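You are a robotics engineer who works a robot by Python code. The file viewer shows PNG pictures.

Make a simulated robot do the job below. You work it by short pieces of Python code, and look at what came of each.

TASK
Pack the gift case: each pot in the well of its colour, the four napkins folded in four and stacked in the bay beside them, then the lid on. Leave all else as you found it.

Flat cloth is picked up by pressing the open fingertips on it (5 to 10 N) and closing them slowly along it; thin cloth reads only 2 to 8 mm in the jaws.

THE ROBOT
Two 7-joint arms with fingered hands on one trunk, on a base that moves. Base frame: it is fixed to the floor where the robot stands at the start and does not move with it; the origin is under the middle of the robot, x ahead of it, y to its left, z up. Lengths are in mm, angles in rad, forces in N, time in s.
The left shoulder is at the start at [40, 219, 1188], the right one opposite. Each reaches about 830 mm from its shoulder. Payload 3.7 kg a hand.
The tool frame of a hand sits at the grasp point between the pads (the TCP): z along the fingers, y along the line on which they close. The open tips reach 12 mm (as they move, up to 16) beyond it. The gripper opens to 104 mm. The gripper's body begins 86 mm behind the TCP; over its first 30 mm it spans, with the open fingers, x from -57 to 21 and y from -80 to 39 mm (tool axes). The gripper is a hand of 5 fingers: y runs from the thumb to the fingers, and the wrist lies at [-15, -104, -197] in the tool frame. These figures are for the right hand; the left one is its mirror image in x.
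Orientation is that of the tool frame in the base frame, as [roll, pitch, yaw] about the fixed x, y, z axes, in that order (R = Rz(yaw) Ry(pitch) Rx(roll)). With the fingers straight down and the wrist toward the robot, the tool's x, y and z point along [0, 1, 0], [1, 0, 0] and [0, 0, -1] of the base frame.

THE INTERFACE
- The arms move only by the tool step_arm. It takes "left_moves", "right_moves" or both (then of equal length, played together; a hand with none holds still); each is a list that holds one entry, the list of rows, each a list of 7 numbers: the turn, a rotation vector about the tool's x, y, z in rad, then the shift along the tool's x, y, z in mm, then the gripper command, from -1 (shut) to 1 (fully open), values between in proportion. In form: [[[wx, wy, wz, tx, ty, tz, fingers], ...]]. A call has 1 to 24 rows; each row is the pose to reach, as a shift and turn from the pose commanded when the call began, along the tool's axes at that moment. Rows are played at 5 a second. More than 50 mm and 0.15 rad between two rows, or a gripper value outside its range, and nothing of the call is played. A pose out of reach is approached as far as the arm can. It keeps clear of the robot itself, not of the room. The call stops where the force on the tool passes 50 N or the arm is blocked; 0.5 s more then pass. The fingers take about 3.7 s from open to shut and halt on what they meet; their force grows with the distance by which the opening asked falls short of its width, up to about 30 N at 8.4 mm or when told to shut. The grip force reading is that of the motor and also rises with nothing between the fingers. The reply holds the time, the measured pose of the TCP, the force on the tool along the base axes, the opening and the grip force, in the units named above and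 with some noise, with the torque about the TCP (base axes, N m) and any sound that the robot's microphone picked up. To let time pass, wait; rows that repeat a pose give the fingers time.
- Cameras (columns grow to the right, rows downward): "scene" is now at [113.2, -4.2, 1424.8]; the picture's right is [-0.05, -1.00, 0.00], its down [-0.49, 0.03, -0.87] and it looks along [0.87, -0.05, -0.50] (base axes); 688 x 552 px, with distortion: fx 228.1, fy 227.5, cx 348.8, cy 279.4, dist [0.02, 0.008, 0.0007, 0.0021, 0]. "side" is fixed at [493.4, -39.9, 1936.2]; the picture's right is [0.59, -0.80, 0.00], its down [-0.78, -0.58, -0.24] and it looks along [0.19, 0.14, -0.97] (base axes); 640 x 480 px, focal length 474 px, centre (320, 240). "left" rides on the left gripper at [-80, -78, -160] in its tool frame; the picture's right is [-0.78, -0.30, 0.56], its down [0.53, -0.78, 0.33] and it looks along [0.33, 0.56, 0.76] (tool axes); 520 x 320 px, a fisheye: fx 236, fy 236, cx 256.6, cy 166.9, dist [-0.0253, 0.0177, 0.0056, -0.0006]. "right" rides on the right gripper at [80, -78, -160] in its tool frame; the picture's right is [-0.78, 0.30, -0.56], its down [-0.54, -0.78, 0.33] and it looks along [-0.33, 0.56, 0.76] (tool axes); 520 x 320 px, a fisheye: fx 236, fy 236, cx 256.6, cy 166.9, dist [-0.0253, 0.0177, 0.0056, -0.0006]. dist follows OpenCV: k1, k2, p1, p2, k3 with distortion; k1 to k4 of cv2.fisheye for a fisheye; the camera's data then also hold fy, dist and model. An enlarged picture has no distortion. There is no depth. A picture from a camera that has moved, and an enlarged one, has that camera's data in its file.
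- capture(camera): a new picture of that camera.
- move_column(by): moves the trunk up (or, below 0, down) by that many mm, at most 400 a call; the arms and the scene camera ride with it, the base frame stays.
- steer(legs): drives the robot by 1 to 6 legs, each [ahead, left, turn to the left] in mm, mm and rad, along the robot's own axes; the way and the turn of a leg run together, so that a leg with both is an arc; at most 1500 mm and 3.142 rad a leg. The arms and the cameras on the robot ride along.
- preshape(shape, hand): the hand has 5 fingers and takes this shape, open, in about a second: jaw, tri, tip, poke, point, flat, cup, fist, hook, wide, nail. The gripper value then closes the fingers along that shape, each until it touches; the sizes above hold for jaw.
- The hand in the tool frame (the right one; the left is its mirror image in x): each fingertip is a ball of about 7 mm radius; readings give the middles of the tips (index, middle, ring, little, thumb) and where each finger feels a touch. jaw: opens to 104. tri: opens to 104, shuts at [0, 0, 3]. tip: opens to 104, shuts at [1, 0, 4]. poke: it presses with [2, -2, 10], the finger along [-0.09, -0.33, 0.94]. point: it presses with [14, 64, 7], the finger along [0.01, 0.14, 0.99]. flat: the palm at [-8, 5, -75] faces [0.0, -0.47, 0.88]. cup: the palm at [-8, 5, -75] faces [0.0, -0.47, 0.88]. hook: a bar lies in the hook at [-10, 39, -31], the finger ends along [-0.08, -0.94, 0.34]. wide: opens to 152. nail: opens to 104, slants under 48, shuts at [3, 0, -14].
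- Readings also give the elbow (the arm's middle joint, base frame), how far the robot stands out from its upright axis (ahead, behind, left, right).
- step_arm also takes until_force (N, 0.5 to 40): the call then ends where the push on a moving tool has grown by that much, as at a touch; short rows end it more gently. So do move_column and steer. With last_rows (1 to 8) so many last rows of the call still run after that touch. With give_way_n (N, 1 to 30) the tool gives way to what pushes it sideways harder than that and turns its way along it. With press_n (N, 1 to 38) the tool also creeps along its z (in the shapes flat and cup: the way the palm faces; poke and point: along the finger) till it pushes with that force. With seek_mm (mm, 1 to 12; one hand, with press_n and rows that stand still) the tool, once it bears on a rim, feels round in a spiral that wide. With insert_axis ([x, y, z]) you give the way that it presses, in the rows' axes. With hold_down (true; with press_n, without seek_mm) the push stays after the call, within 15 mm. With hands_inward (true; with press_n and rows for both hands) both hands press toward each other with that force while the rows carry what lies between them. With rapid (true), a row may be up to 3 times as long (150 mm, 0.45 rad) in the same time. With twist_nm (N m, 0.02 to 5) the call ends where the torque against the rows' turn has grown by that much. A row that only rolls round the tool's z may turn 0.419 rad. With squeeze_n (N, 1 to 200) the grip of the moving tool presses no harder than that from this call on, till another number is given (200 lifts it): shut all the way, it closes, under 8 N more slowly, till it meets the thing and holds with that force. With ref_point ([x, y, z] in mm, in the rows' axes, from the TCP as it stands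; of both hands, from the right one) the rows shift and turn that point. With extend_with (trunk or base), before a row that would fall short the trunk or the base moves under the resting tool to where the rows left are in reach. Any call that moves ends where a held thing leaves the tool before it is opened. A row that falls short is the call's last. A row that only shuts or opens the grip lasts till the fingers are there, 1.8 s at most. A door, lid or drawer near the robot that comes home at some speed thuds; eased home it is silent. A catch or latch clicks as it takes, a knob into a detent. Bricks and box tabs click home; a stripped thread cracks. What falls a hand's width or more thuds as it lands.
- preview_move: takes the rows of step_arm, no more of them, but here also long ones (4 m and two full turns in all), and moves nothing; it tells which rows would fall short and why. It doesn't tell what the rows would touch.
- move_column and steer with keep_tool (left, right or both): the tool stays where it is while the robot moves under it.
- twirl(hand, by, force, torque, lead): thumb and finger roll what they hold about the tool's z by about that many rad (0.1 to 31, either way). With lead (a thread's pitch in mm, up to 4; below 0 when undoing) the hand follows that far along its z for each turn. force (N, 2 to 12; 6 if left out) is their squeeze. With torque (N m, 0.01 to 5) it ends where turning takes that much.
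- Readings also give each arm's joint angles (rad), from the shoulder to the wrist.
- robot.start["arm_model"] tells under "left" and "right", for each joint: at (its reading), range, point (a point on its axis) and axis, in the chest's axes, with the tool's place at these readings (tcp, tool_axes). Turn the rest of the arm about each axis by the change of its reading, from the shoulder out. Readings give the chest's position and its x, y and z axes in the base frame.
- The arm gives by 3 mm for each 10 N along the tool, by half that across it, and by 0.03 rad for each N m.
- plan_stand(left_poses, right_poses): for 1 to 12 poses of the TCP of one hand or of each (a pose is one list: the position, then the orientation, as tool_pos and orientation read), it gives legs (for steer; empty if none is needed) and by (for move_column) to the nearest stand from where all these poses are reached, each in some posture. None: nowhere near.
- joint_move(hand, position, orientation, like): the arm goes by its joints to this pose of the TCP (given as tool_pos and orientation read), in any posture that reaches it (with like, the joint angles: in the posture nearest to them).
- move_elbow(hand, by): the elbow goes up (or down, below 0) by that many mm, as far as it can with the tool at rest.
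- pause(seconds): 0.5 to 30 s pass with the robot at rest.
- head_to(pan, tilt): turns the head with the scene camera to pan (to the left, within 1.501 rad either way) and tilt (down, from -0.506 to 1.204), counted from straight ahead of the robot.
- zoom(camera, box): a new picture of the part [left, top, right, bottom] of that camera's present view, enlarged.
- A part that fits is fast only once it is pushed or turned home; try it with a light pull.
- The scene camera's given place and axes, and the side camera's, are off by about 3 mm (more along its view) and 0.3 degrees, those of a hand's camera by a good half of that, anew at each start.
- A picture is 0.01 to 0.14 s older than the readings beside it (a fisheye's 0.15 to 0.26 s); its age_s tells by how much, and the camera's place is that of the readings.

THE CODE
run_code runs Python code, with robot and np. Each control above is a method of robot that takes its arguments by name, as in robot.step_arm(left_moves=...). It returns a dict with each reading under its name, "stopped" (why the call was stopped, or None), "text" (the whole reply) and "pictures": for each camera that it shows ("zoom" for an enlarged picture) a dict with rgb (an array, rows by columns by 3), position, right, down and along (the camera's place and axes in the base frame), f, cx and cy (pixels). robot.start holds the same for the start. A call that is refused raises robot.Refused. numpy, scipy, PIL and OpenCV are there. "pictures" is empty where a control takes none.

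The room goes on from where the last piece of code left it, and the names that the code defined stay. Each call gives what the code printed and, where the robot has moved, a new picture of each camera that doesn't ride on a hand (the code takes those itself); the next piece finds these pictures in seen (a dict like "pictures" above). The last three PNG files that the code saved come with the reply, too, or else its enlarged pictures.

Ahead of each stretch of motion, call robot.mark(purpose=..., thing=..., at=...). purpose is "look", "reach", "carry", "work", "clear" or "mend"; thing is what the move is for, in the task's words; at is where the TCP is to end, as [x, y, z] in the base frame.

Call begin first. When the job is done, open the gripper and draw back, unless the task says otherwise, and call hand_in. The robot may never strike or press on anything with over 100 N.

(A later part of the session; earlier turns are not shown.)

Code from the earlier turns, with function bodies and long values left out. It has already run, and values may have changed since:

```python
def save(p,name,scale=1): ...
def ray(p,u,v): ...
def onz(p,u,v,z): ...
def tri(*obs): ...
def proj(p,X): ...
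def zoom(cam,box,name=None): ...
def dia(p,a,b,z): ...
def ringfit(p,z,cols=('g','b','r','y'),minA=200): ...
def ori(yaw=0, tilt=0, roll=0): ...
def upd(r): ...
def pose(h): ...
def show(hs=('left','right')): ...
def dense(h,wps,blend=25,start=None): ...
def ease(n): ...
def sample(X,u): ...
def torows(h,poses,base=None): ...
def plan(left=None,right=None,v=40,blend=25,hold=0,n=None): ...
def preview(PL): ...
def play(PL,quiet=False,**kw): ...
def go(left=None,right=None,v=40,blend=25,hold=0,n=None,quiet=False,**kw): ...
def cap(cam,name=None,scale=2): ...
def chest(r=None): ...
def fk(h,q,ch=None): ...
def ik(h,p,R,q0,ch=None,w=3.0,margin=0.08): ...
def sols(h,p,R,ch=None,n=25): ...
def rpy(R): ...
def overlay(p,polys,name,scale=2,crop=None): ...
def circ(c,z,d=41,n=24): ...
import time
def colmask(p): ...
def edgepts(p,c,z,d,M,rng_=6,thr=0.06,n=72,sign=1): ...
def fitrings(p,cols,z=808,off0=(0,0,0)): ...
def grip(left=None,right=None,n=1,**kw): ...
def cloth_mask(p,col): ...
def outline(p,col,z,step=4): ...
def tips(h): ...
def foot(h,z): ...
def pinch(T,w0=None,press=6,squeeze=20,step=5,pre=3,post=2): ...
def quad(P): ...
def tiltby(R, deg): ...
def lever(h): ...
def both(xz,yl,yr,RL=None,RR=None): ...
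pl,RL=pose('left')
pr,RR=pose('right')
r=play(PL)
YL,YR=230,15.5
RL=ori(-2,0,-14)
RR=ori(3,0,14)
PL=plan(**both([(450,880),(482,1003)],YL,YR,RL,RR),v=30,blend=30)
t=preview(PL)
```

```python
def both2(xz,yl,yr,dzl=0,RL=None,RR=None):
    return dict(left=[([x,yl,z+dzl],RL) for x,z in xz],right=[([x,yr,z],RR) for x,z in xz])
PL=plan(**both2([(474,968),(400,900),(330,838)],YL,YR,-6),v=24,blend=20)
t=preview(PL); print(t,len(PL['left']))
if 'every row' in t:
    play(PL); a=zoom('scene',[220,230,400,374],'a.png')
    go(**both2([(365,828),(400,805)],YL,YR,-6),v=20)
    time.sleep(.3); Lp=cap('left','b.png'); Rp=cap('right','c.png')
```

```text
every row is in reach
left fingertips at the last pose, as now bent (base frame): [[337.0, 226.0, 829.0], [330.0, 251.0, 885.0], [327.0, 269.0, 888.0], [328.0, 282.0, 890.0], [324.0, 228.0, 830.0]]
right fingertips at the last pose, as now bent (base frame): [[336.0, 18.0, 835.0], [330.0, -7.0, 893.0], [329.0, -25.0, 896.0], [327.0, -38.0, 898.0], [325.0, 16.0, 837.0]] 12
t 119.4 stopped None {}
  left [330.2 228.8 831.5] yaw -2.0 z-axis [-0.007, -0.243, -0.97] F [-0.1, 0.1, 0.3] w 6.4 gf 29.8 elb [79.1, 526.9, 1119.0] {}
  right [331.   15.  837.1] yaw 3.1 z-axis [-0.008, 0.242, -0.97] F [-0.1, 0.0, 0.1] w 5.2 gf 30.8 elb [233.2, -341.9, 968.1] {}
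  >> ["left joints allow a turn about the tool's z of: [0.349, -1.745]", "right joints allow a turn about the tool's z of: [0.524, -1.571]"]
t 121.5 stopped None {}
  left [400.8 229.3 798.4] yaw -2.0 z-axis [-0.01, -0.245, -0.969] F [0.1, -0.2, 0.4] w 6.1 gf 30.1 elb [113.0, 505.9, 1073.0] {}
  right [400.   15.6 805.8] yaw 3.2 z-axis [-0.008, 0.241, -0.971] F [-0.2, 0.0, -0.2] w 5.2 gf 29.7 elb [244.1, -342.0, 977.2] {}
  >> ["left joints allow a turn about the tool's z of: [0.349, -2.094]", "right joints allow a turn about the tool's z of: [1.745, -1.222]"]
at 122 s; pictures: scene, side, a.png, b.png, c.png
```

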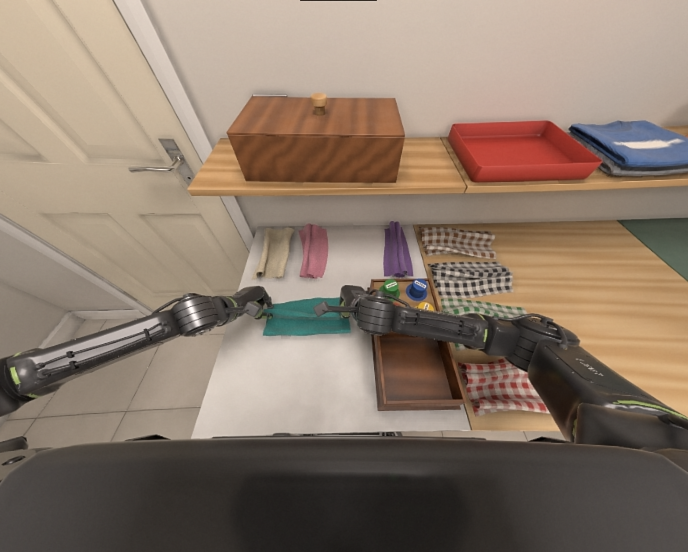

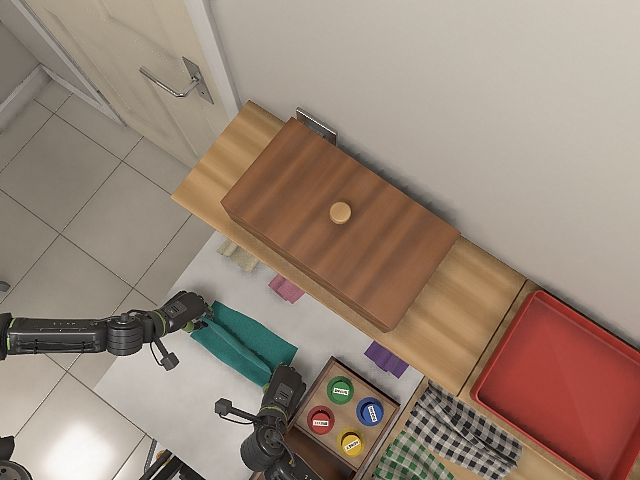

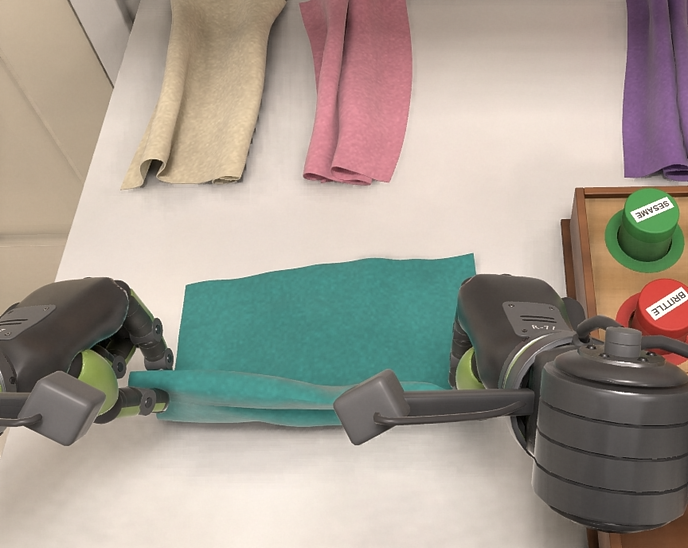

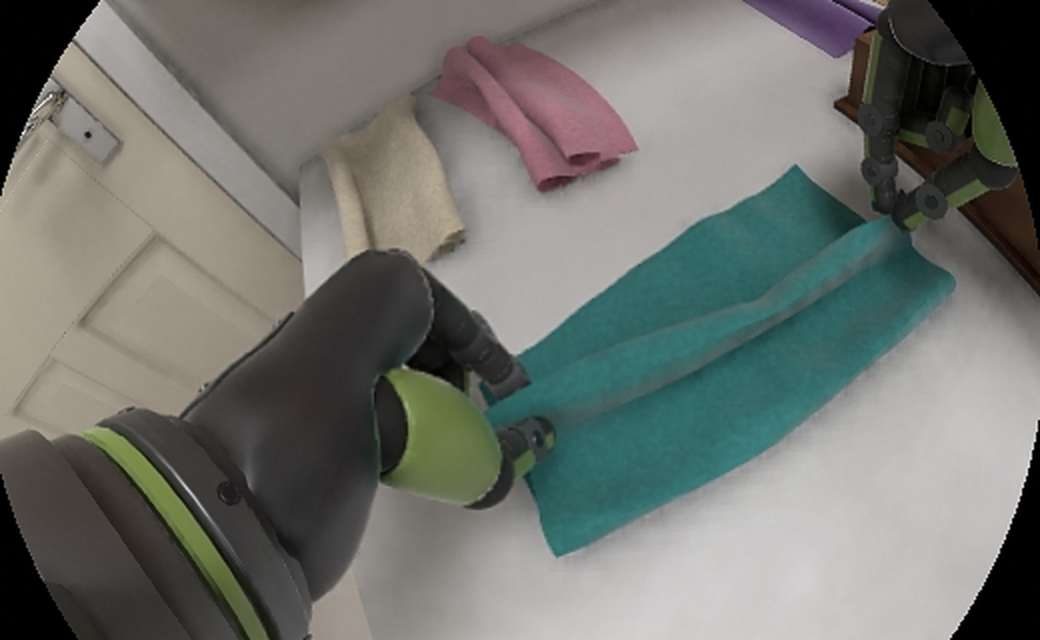

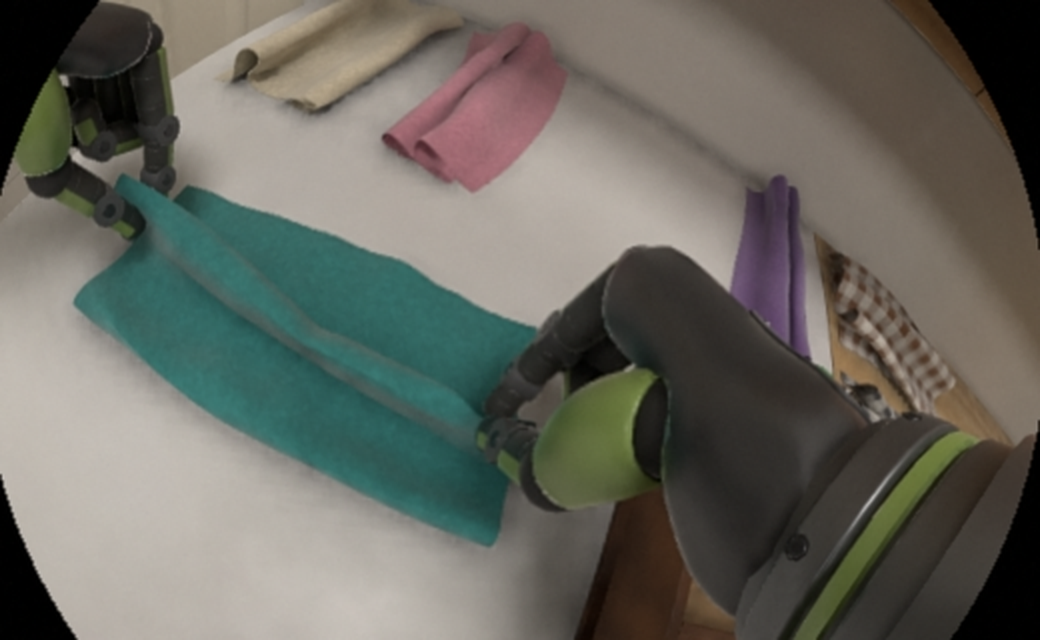

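```python
print('far corners scene',onz(a,186,285,754),onz(a,473,253,754))
print('L cam far R',onz(Lp,398,82,759),'R cam far L',onz(Rp,94,93,759))
print('crease L',onz(Lp,278.5,277,764),'crease R',onz(Rp,246,272,764))
sz=zoom('scene',[255,275,365,363],'a.png'); sd1=zoom('side',[180,290,310,388],'c.png')
```

```text
far corners scene [449.16 255.5  754.  ] [480.84  16.9  754.  ]
L cam far R [482.22  17.15 759.  ] R cam far L [451.28 245.18 759.  ]
crease L [349.09 244.84 764.  ] crease R [358.62 -11.24 764.  ]
at 125 s; pictures: a.png, c.png
```

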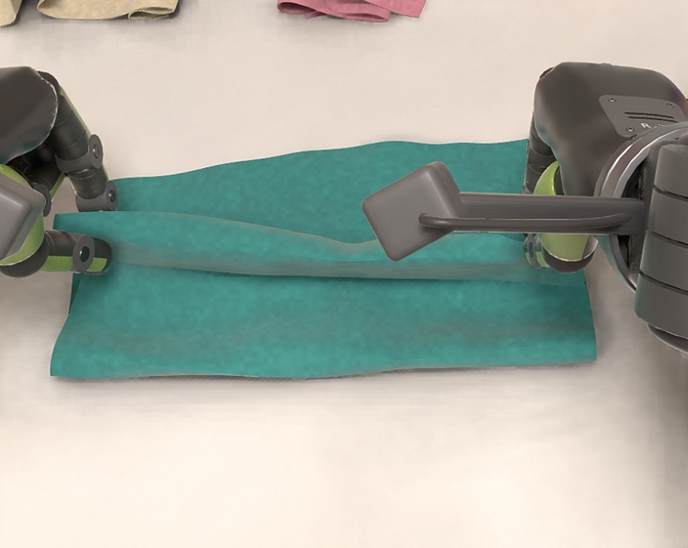

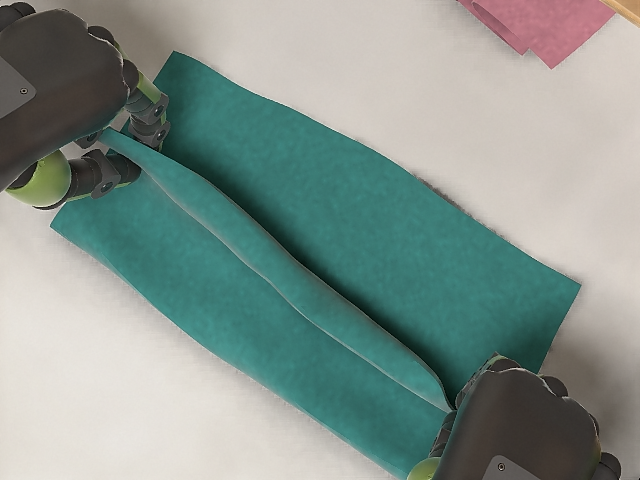

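```python
robot.mark(purpose='work',thing='teal napkin (first fold)',at=[378,229,779])
PL=plan(left=[([380,229,792],ori(3,-15,-14)),([378,229,779],ori(6,-25,-14))],right=[([425,18,794],ori(8,-15,14)),([437,20,780],ori(10,-25,14))],v=22,blend=15)
t=preview(PL); print(t,len(PL['left']))
if 'every row' in t:
    play(PL); time.sleep(.3)
    sz=zoom('scene',[255,275,365,363],'a.png'); Lp=cap('left','b.png'); Rp=cap('right','c.png')
    print('crease L',quad(outline(sz,'teal',760,1)))
```

```text
every row is in reach
left fingertips at the last pose, as now bent (base frame): [[382.0, 228.0, 774.0], [397.0, 254.0, 829.0], [393.0, 271.0, 833.0], [393.0, 284.0, 835.0], [370.0, 228.0, 781.0]]
right fingertips at the last pose, as now bent (base frame): [[441.0, 23.0, 775.0], [462.0, 1.0, 831.0], [464.0, -17.0, 834.0], [465.0, -29.0, 837.0], [431.0, 19.0, 781.0]] 9
t 127.0 stopped None {}
  left [378.  230.  778.6] yaw 6.0 z-axis [-0.385, -0.279, -0.88] F [0.3, -0.4, 0.2] w 4.1 gf 29.9 elb [151.8, 488.9, 1062.9] {}
  right [436.7  19.2 780.1] yaw 10.1 z-axis [-0.449, 0.167, -0.878] F [-0.3, 0.3, 0.1] w 5.2 gf 29.8 elb [286.0, -300.9, 1004.9] {}
  >> ["left joints allow a turn about the tool's z of: [3.491, -2.269]", "right joints allow a turn about the tool's z of: [1.571, -1.745]"]
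crease L [[349.81 248.68]
 [360.67  -3.44]
 [473.39  38.47]
 [448.25 249.08]]
at 127 s; pictures: scene, side, a.png, b.png, c.png
```

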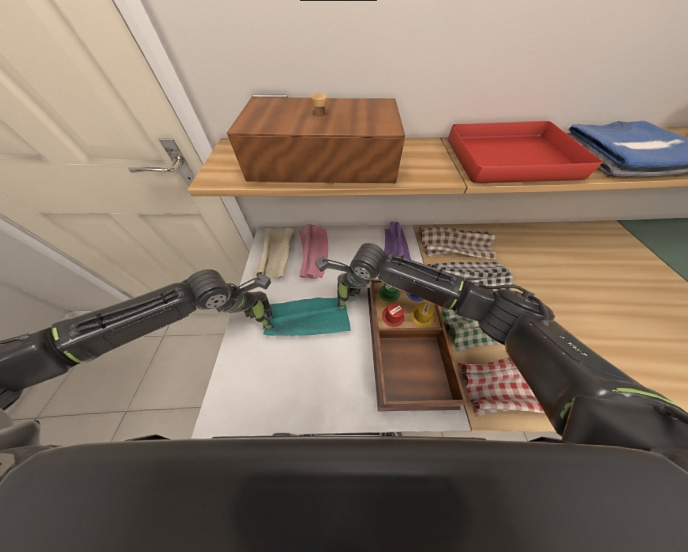

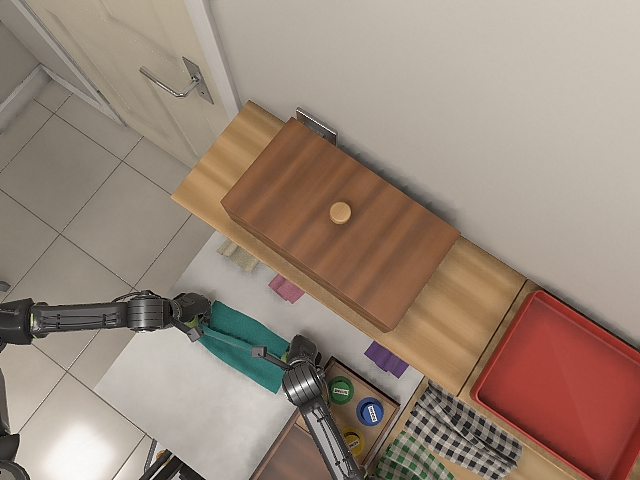

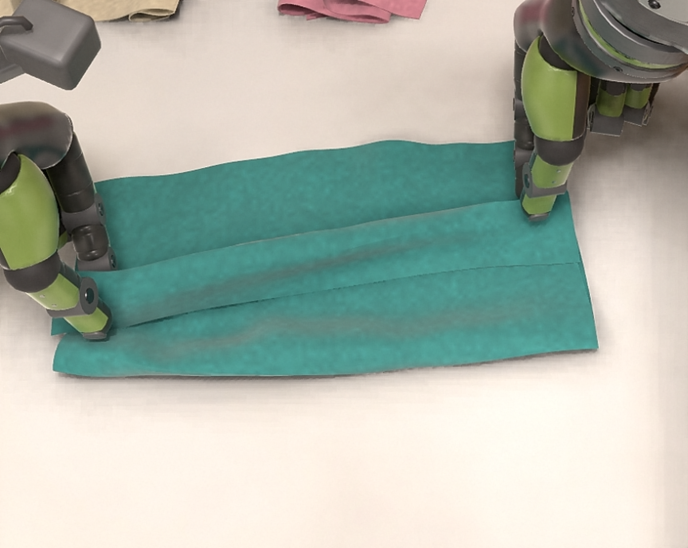

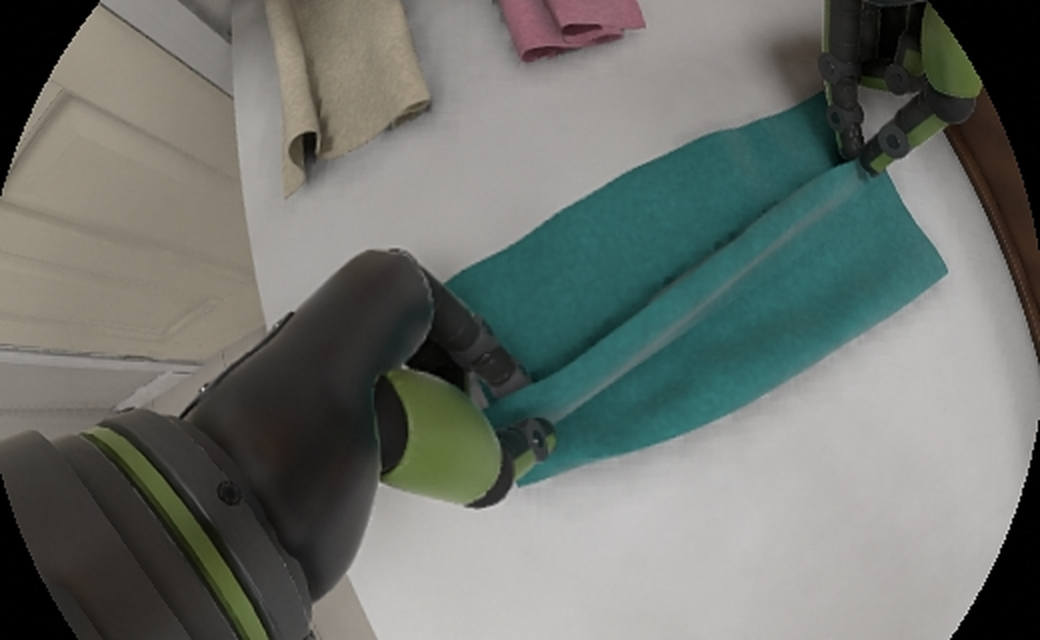

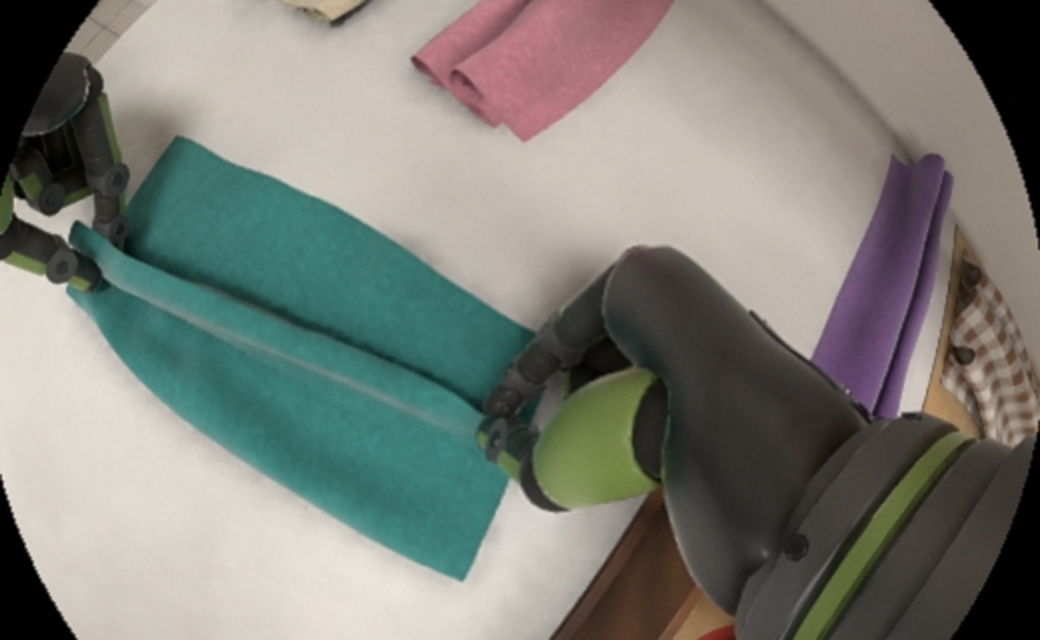

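```python
robot.mark(purpose='clear',thing='teal napkin',at=[410,260,850])
pl,RL=pose('left'); pr,RR=pose('right')
PL={'left':[(pl,RL,8),(pl+[1,0,1],RL,14),(pl+[5,0,5],RL,20),(pl+[14,1,14],RL,26),(pl+[26,6,35],RL,32),(pl+[32,20,60],RL,38),(pl+[32,30,70],RL,44)],
    'right':[(pr,RR,8),(pr+[1,0,1],RR,14),(pr+[5,0,5],RR,20),(pr+[14,1,14],RR,26),(pr+[24,1,35],RR,32),(pr+[28,-2,60],RR,38),(pr+[28,-4,70],RR,44)]}
play(PL); time.sleep(.6)
sz=zoom('scene',[255,275,365,363],'a.png'); Lp=cap('left','b.png'); Rp=cap('right','c.png')
```

```text
t 128.9 stopped None {}
  left [409.3 260.4 849. ] yaw 6.0 z-axis [-0.385, -0.28, -0.879] F [0.1, 0.1, 0.1] w 44.1 gf 0.1 elb [156.1, 499.1, 1091.9] {}
  right [465.1  15.3 849.6] yaw 10.0 z-axis [-0.447, 0.168, -0.879] F [-0.2, -0.1, -0.3] w 42.3 gf 0.0 elb [307.9, -301.0, 1038.9] {}
  >> ["left joints allow a turn about the tool's z of: [3.142, -2.793]", "right joints allow a turn about the tool's z of: [1.745, -1.92]"]
at 129 s; pictures: scene, side, a.png, b.png, c.png
```

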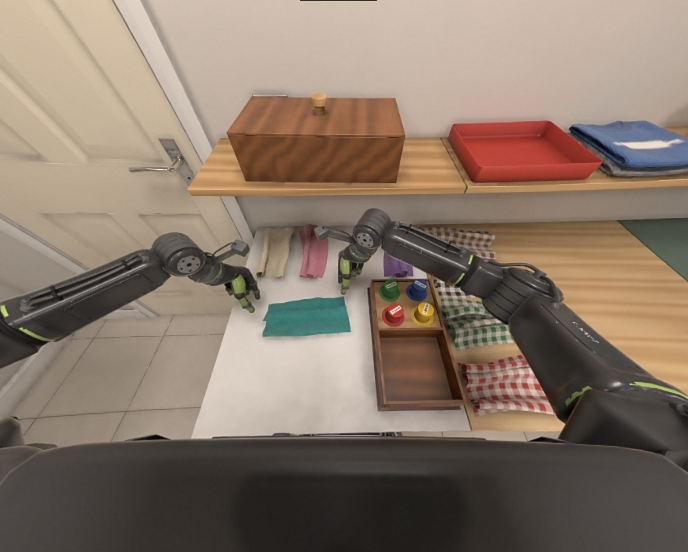

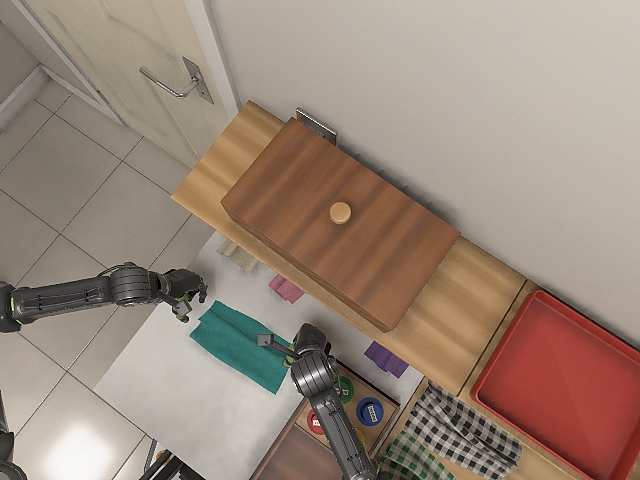

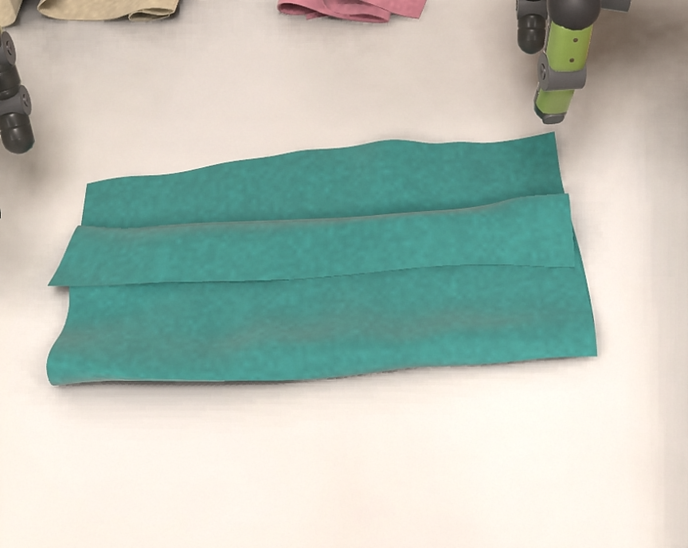

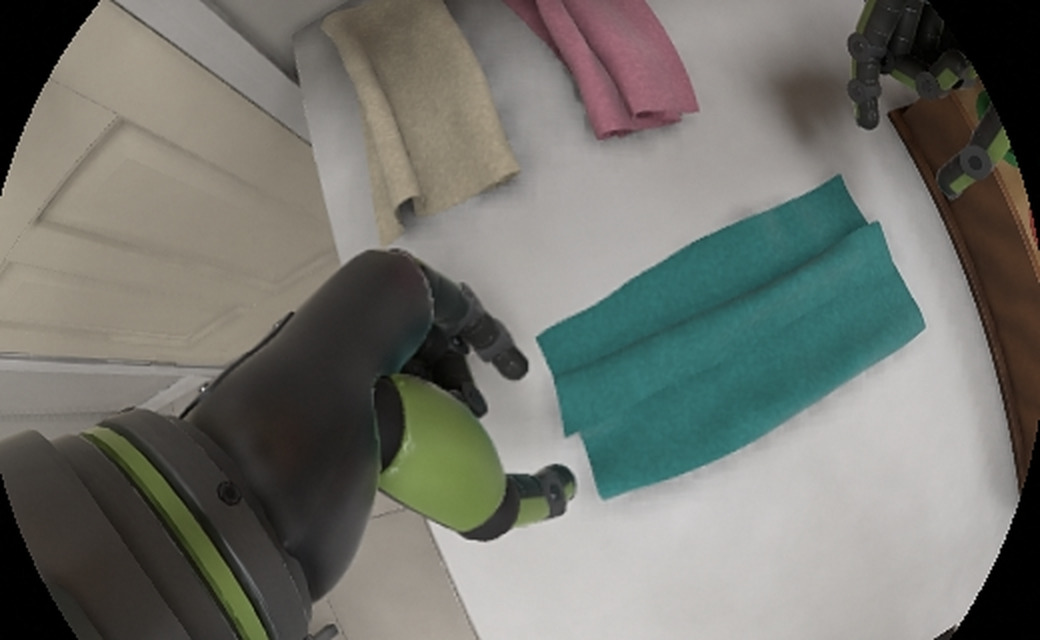

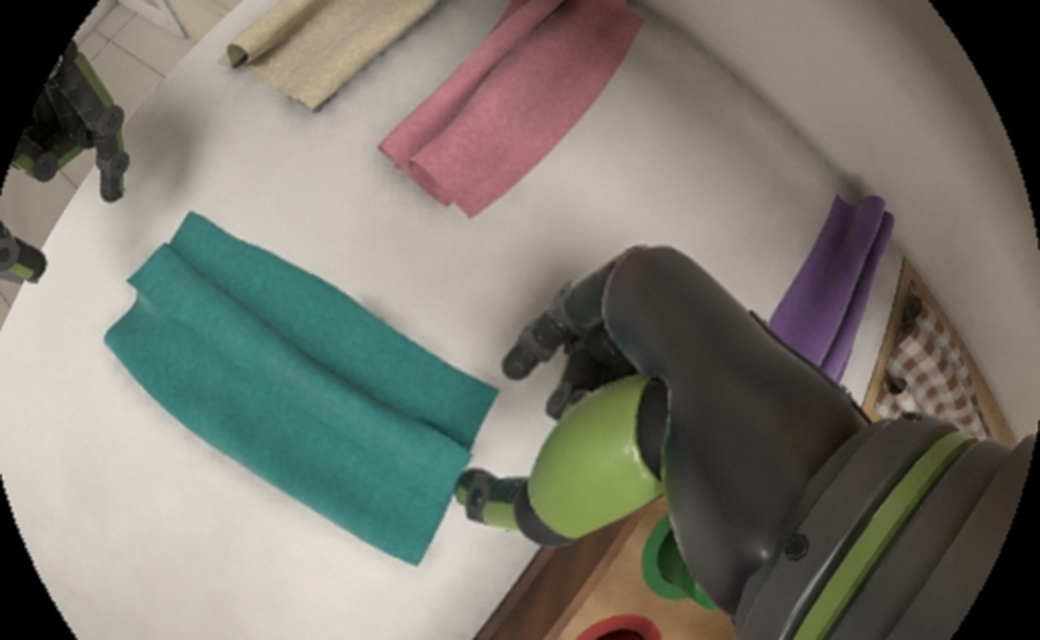

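```python
print('edge',[onz(sz,u,v,760).round(0) for u,v in [(48,286),(150,283),(300,279),(450,267),(574,267)]])
print('fold',[onz(sz,u,v,763).round(0) for u,v in [(78,226),(150,226),(330,220),(450,210),(569,194)]])
print('far',[onz(sz,u,v,754).round(0) for u,v in [(87,183),(300,151),(554,132)]])
print('crease',[onz(sz,u,v,758).round(0) for u,v in [(52,385),(300,380),(597,356)]])
print('cuff corner L',tri((sz,48,286),(Lp,282.5,218)),'fold L',tri((sz,78,226),(Lp,277,187)),'far L',tri((sz,87,183),(Lp,268.5,168)))
print('fold R',tri((sz,569,194),(Lp,439,111)),'far R',tri((sz,554,132),(Lp,420,87)))
print(preview(plan(left=[([400,205,830],ori(-60,0,-4),46),([396,200,785],ori(-84,0,0),46),([470,208,778],)],right=[([430,50,830],ori(70,0,4),46),([407,58,785],ori(96,0,0),46),([482,66,778],)])))
overlay(Lp,[],'a.png',7,[255,150,375,260]); overlay(Rp,[],'b.png',7,[150,170,270,290])
```

```text
edge [array([391., 260., 760.]), array([393., 211., 760.]), array([395., 139., 760.]), array([402.,  67., 760.]), array([402.,   7., 760.])]
fold [array([422., 251., 763.]), array([422., 216., 763.]), array([426., 128., 763.]), array([431.,  69., 763.]), array([441.,  10., 763.])]
far [array([451., 255., 754.]), array([470., 149., 754.]), array([482.,  18., 754.])]
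crease [array([343., 248., 758.]), array([345., 134., 758.]), array([357.,  -4., 758.])]
cuff corner L (array([389.2 , 257.46, 765.32]), array([0.57, 0.57])) fold L (array([425.84, 252.86, 756.9 ]), array([0.99, 0.99])) far L (array([451.59, 254.9 , 754.09]), array([0.58, 0.58]))
fold R (array([441.23,   9.55, 763.56]), array([0.91, 0.91])) far R (array([481.8 ,  17.7 , 756.74]), array([1.15, 1.15]))
every row is in reach
left fingertips at the last pose, as now bent (base frame): [[474.0, 179.0, 774.0], [479.0, 213.0, 825.0], [494.0, 217.0, 834.0], [506.0, 220.0, 840.0], [467.0, 238.0, 775.0]]
right fingertips at the last pose, as now bent (base frame): [[478.0, 95.0, 774.0], [491.0, 64.0, 825.0], [507.0, 62.0, 833.0], [519.0, 61.0, 840.0], [485.0, 36.0, 775.0]]
at 129 s; pictures: scene, side, a.png, b.png
```

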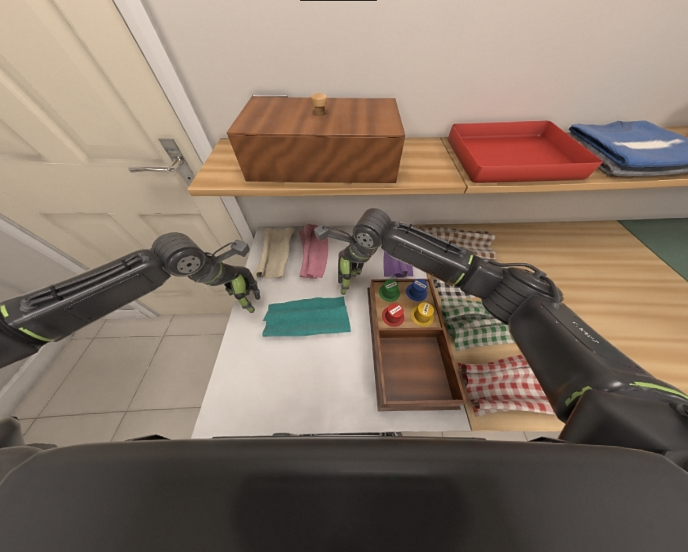

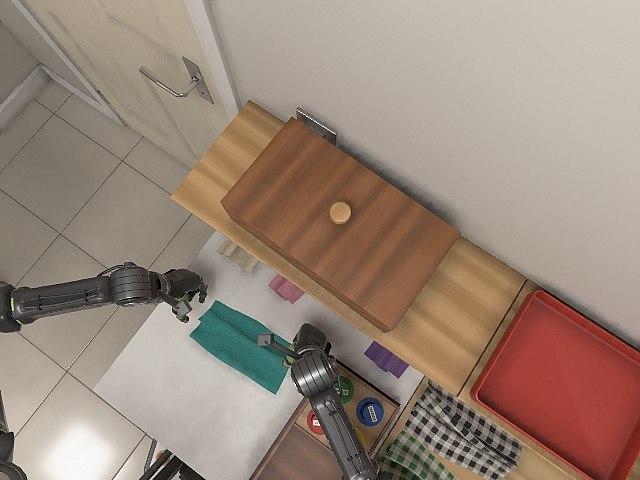

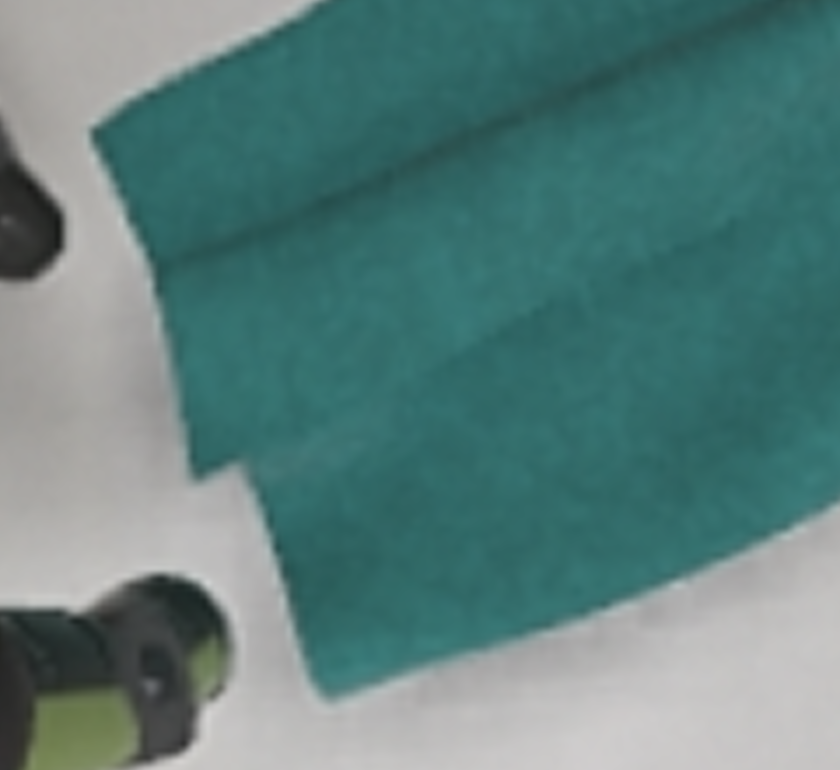

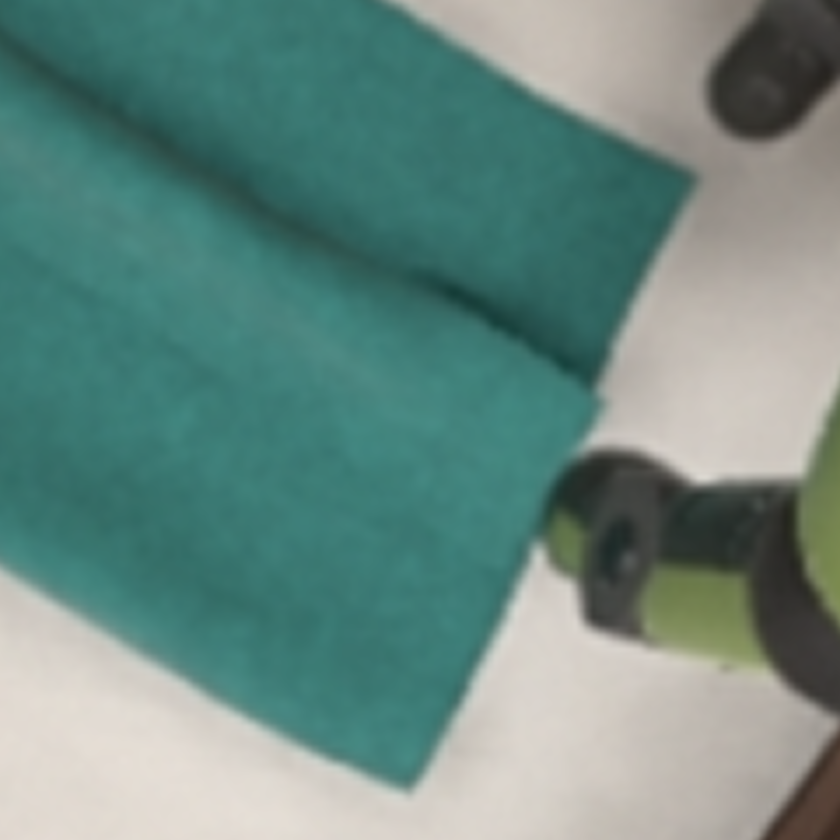

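```python
robot.mark(purpose='mend',thing='teal napkin (cuff)',at=[398,200,776])
RLx=ori(-85,0,0); RRx=ori(95,0,0)
go(left=[([402,215,835],ori(-65,-4,-4),46),([398,200,786],RLx,46)],right=[([425,48,835],ori(72,-4,4),46),([408,56,786],RRx,46)],v=38,blend=40)
r=go(left=[([398,200,769],RLx,46)],right=[([408,56,769],RRx,46)],v=3,until_force=1.5)
print(lever('left'),lever('right'))
time.sleep(.3); sz=zoom('scene',[255,275,365,363],'a.png'); Lp=cap('left','b.png'); Rp=cap('right','c.png')
```

```text
t 132.5 stopped None {}
  left [398.7 199.4 785.8] yaw -84.9 z-axis [0.002, 0.002, -1.0] F [-0.4, 0.1, 0.8] w 45.8 gf 0.0 elb [172.9, 474.1, 1052.1] {}
  right [407.9  56.  785.7] yaw 94.9 z-axis [0.003, -0.005, -1.0] F [1.2, -0.5, -0.1] w 43.8 gf 0.1 elb [292.0, -305.1, 1015.2] {}
  >> ["left joints allow a turn about the tool's z of: [2.618, -2.443]", "right joints allow a turn about the tool's z of: [2.269, -2.443]"]
t 134.6 stopped stopped in row 8 (right hand): the force on the tool changed by as much as was asked; the commanded pose now lies on the row's line, as far along as the tool got {}
  left [398.2 199.5 772.7] yaw -84.8 z-axis [-0.0, 0.002, -1.0] F [0.2, 0.2, 1.3] w 46.1 gf 0.0 elb [171.9, 470.2, 1046.2] {}
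  right [408.2  56.1 772.5] yaw 94.7 z-axis [0.002, 0.001, -1.0] F [-0.2, 0.0, 0.9] w 45.5 gf 0.0 elb [288.0, -302.2, 1009.1] {}
  >> ["left joints allow a turn about the tool's z of: [2.618, -2.967]", "right joints allow a turn about the tool's z of: [2.269, -1.92]", "stopped in row 8 (right hand): the force on the tool changed by as much as was asked; the commanded pose now lies on the row's line, as far along as the tool got"]
([0.2, -0.2, -1.3], [0.02, -0.03, 0.01], np.float64(-17.4)) ([0.2, 0.0, -0.9], [0.01, -0.05, 0.04], np.float64(-15.7))
at 135 s; pictures: scene, side, a.png, b.png, c.png
```

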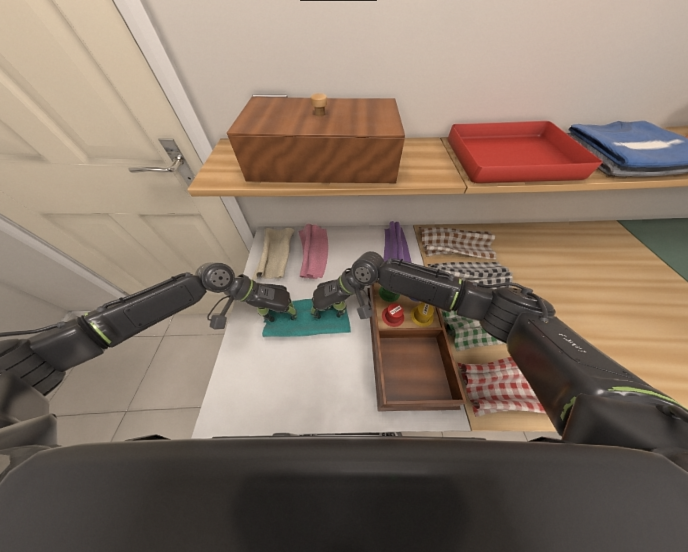

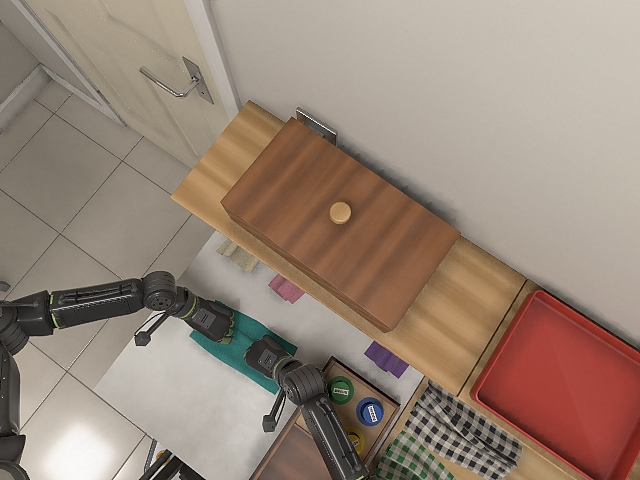

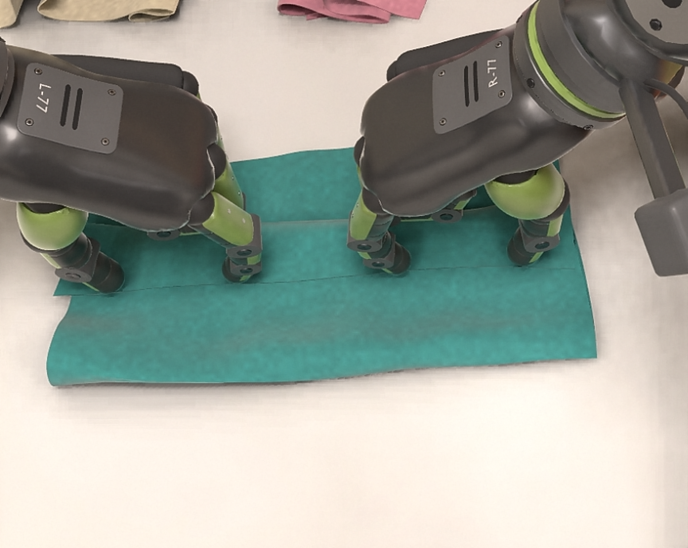

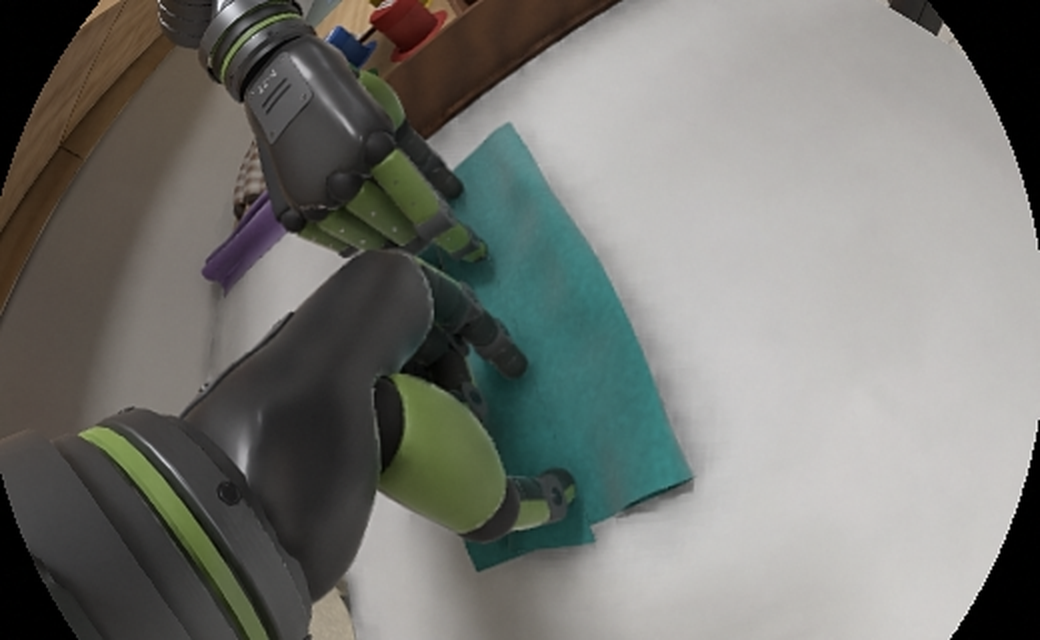

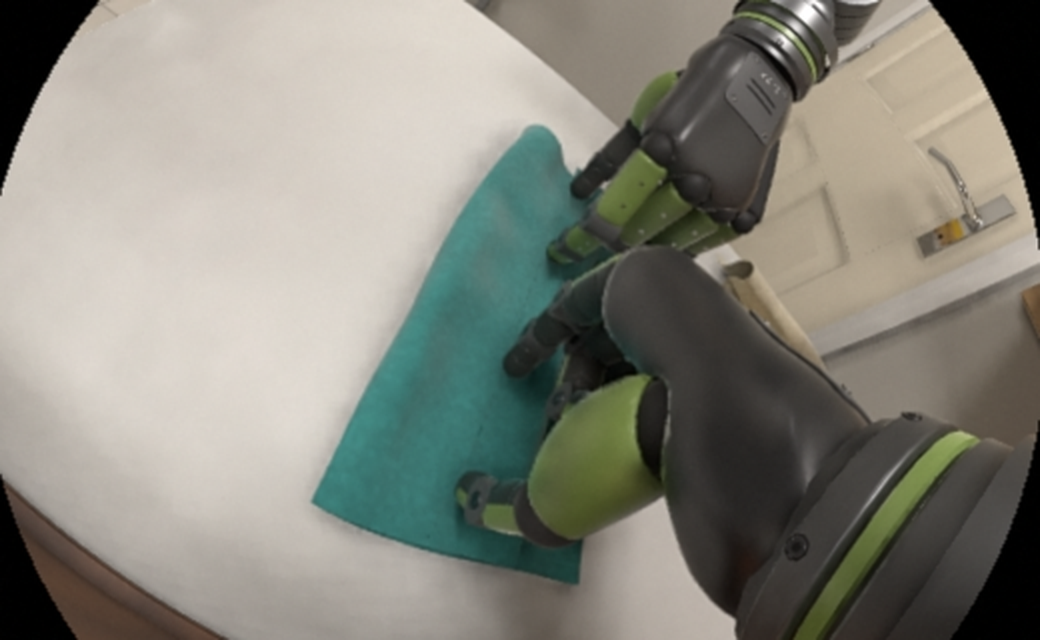

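```python
d=np.array([np.cos(np.radians(5)),np.sin(np.radians(5)),0])
pl=pose('left')[0]; pr=pose('right')[0]
robot.mark(purpose='mend',thing='teal napkin (cuff)',at=list(pl+75*d))
r=go(left=[(pl+25*d+[0,0,0.5],)],right=[(pr+25*d+[0,0,0.6],)],v=8)
time.sleep(.3); sz=zoom('scene',[255,275,365,363],'a.png'); Lp=cap('left','b.png'); Rp=cap('right','c.png')
```

```text
t 136.2 stopped None {}
  left [423.  202.1 773.2] yaw -84.8 z-axis [-0.0, 0.002, -1.0] F [0.1, 0.2, 0.0] w 46.7 gf 0.0 elb [185.9, 459.9, 1042.2] {}
  right [432.8  58.4 773.3] yaw 94.8 z-axis [0.002, 0.003, -1.0] F [-0.6, 0.0, 0.3] w 45.2 gf 0.1 elb [295.0, -289.0, 1012.1] {}
  >> ["left joints allow a turn about the tool's z of: [2.443, -2.618]", "right joints allow a turn about the tool's z of: [2.443, -1.222]"]
at 136 s; pictures: scene, side, a.png, b.png, c.png
```

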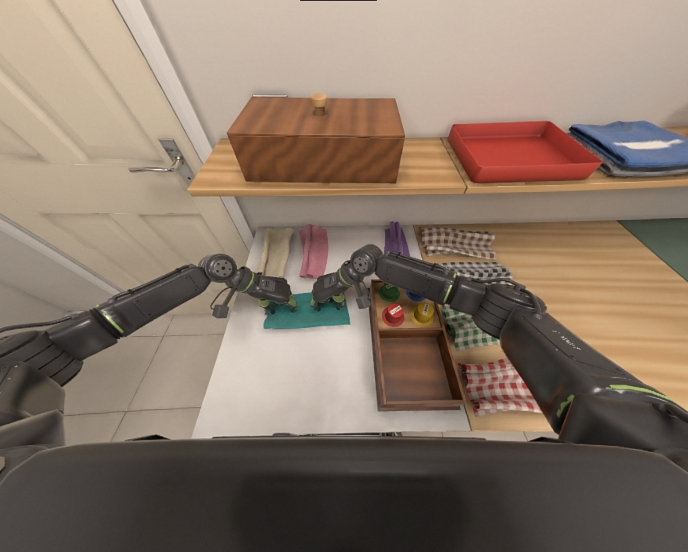

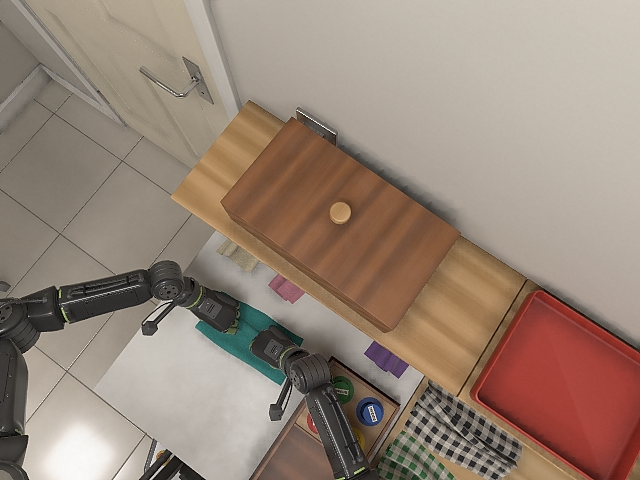

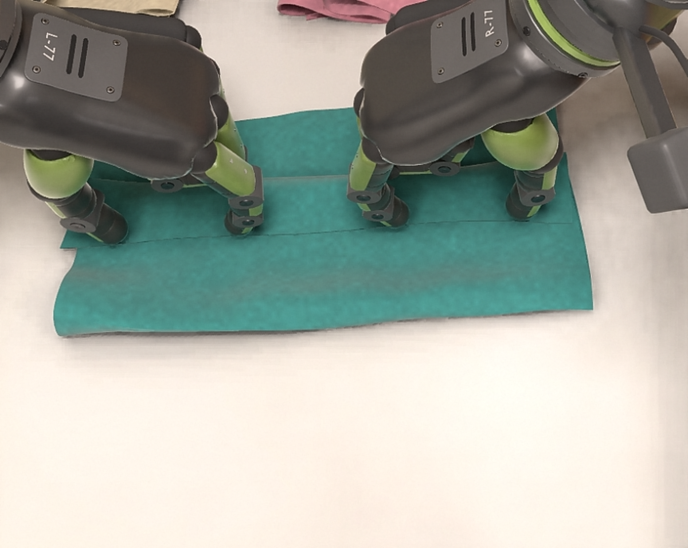

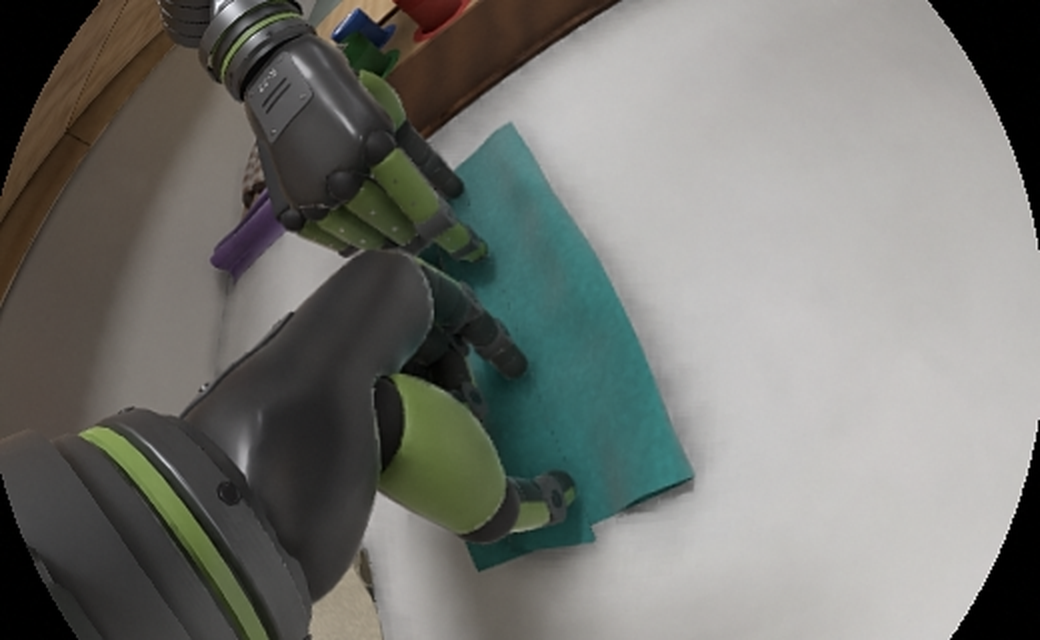

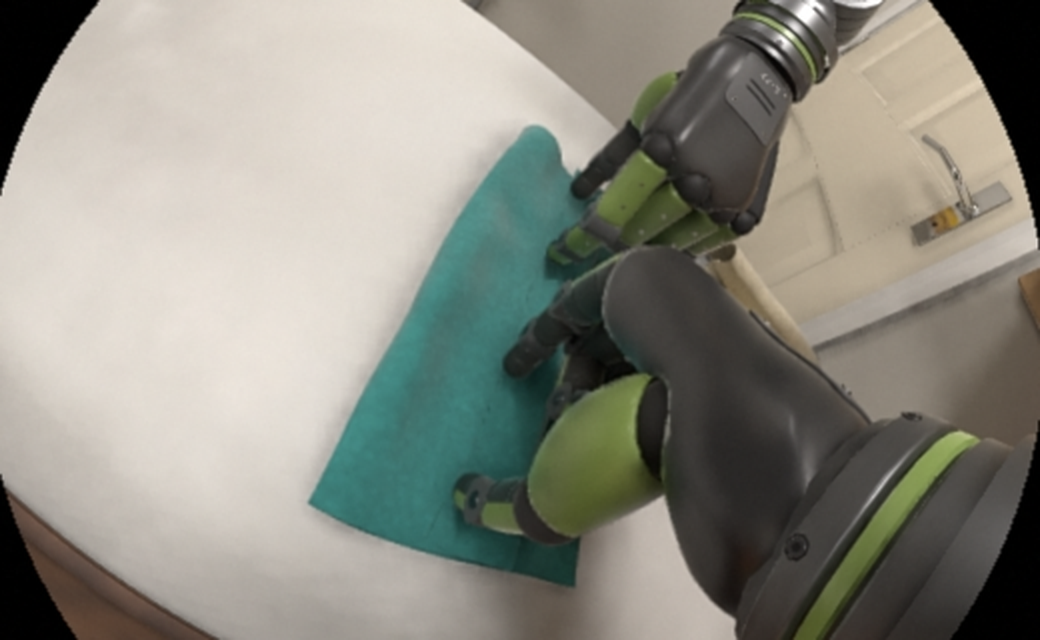

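```python
E=[onz(sz,u,v,758) for u,v in [(170,239),(300,232),(450,223)]]; print(E)
eL=np.array([E[0][0]+1.5,197,0]); eR=np.array([E[2][0]+1.5,66,0])
def tl(span): return -0.5+np.degrees((1.4+0.012*max(span-58,0))/span)
TL=eL-6*d+[0,1,0]; TR=eR-6*d+[0,-1,0]
RL=ori(3,tl(27),-20); RR=ori(7,tl(27),20)
pl=pose('left')[0]; pr=pose('right')[0]
robot.mark(purpose='mend',thing='teal napkin (cuff)',at=[TL[0],TL[1],772])
PL=plan(left=[(pl+[0,1,22],None,42),(TL+[0,6,800],ori(-25,2,-15),18),(TL+[0,0,784],RL,13)],right=[(pr+[0,-1,22],None,42),(TR+[0,-6,800],ori(35,2,15),18),(TR+[0,0,784],RR,13)],v=38,blend=20)
t=preview(PL); print(t,len(PL['left']))
if 'every row' in t:
    play(PL)
    r=go(left=[(TL+[0,0,773],RL,13)],right=[(TR+[0,0,773],RR,13)],v=6,hold=3,press_n=6)
    print(lever('left'),lever('right'))
    time.sleep(.3); sz=zoom('scene',[255,275,365,363],'a.png'); Lp=cap('left'); Rp=cap('right')
    overlay(Lp,[],'b.png',6,[220,150,380,285]); overlay(Rp,[],'c.png',6,[160,150,320,300])
```

```text
[array([418.12, 206.54, 758.  ]), array([422.11, 142.89, 758.  ]), array([427.27,  68.94, 758.  ])]
every row is in reach
left fingertips at the last pose, as now bent (base frame): [[444.0, 198.0, 781.0], [407.0, 222.0, 825.0], [403.0, 240.0, 827.0], [401.0, 253.0, 829.0], [383.0, 195.0, 780.0]]
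right fingertips at the last pose, as now bent (base frame): [[452.0, 70.0, 781.0], [421.0, 40.0, 825.0], [419.0, 21.0, 827.0], [419.0, 8.0, 829.0], [392.0, 62.0, 780.0]] 15
t 139.8 stopped None {}
  left [413.7 197.9 784.4] yaw 2.8 z-axis [0.058, -0.345, -0.937] F [0.5, 0.1, -0.3] w 13.3 gf 0.1 elb [92.0, 478.1, 1010.8] {}
  right [422.9  64.7 784. ] yaw 7.2 z-axis [-0.006, 0.345, -0.939] F [-1.5, 0.8, 0.4] w 14.8 gf 0.0 elb [191.9, -292.1, 918.0] {}
  >> ["left joints allow a turn about the tool's z of: [0.524, -1.396]", "right joints allow a turn about the tool's z of: [1.047, -0.873]"]
t 141.0 stopped None {}
  left [414.3 195.6 771.4] yaw 2.7 z-axis [0.06, -0.338, -0.939] F [-0.7, 1.2, 8.1] w 13.6 gf 0.0 elb [92.1, 472.0, 1002.8] {'left_touch': [None, None, None, None, [4.6, -15.3, 11.1]]}
  right [422.   66.1 771.2] yaw 7.3 z-axis [-0.004, 0.345, -0.938] F [-1.6, -0.6, 5.7] w 15.1 gf 0.2 elb [188.2, -290.1, 916.1] {'right_touch': [None, None, None, None, [-6.5, -15.0, 10.8]]}
  >> ["left joints allow a turn about the tool's z of: [0.524, -2.269]", "right joints allow a turn about the tool's z of: [0.873, -1.047]"]
([-1.1, -0.3, -8.2], [0.16, 0.04, 0.02], np.float64(-20.0)) ([1.4, -1.8, -7.2], [-0.11, -0.16, 0.09], np.float64(15.2))
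at 141 s; pictures: scene, side, a.png, b.png, c.png
```

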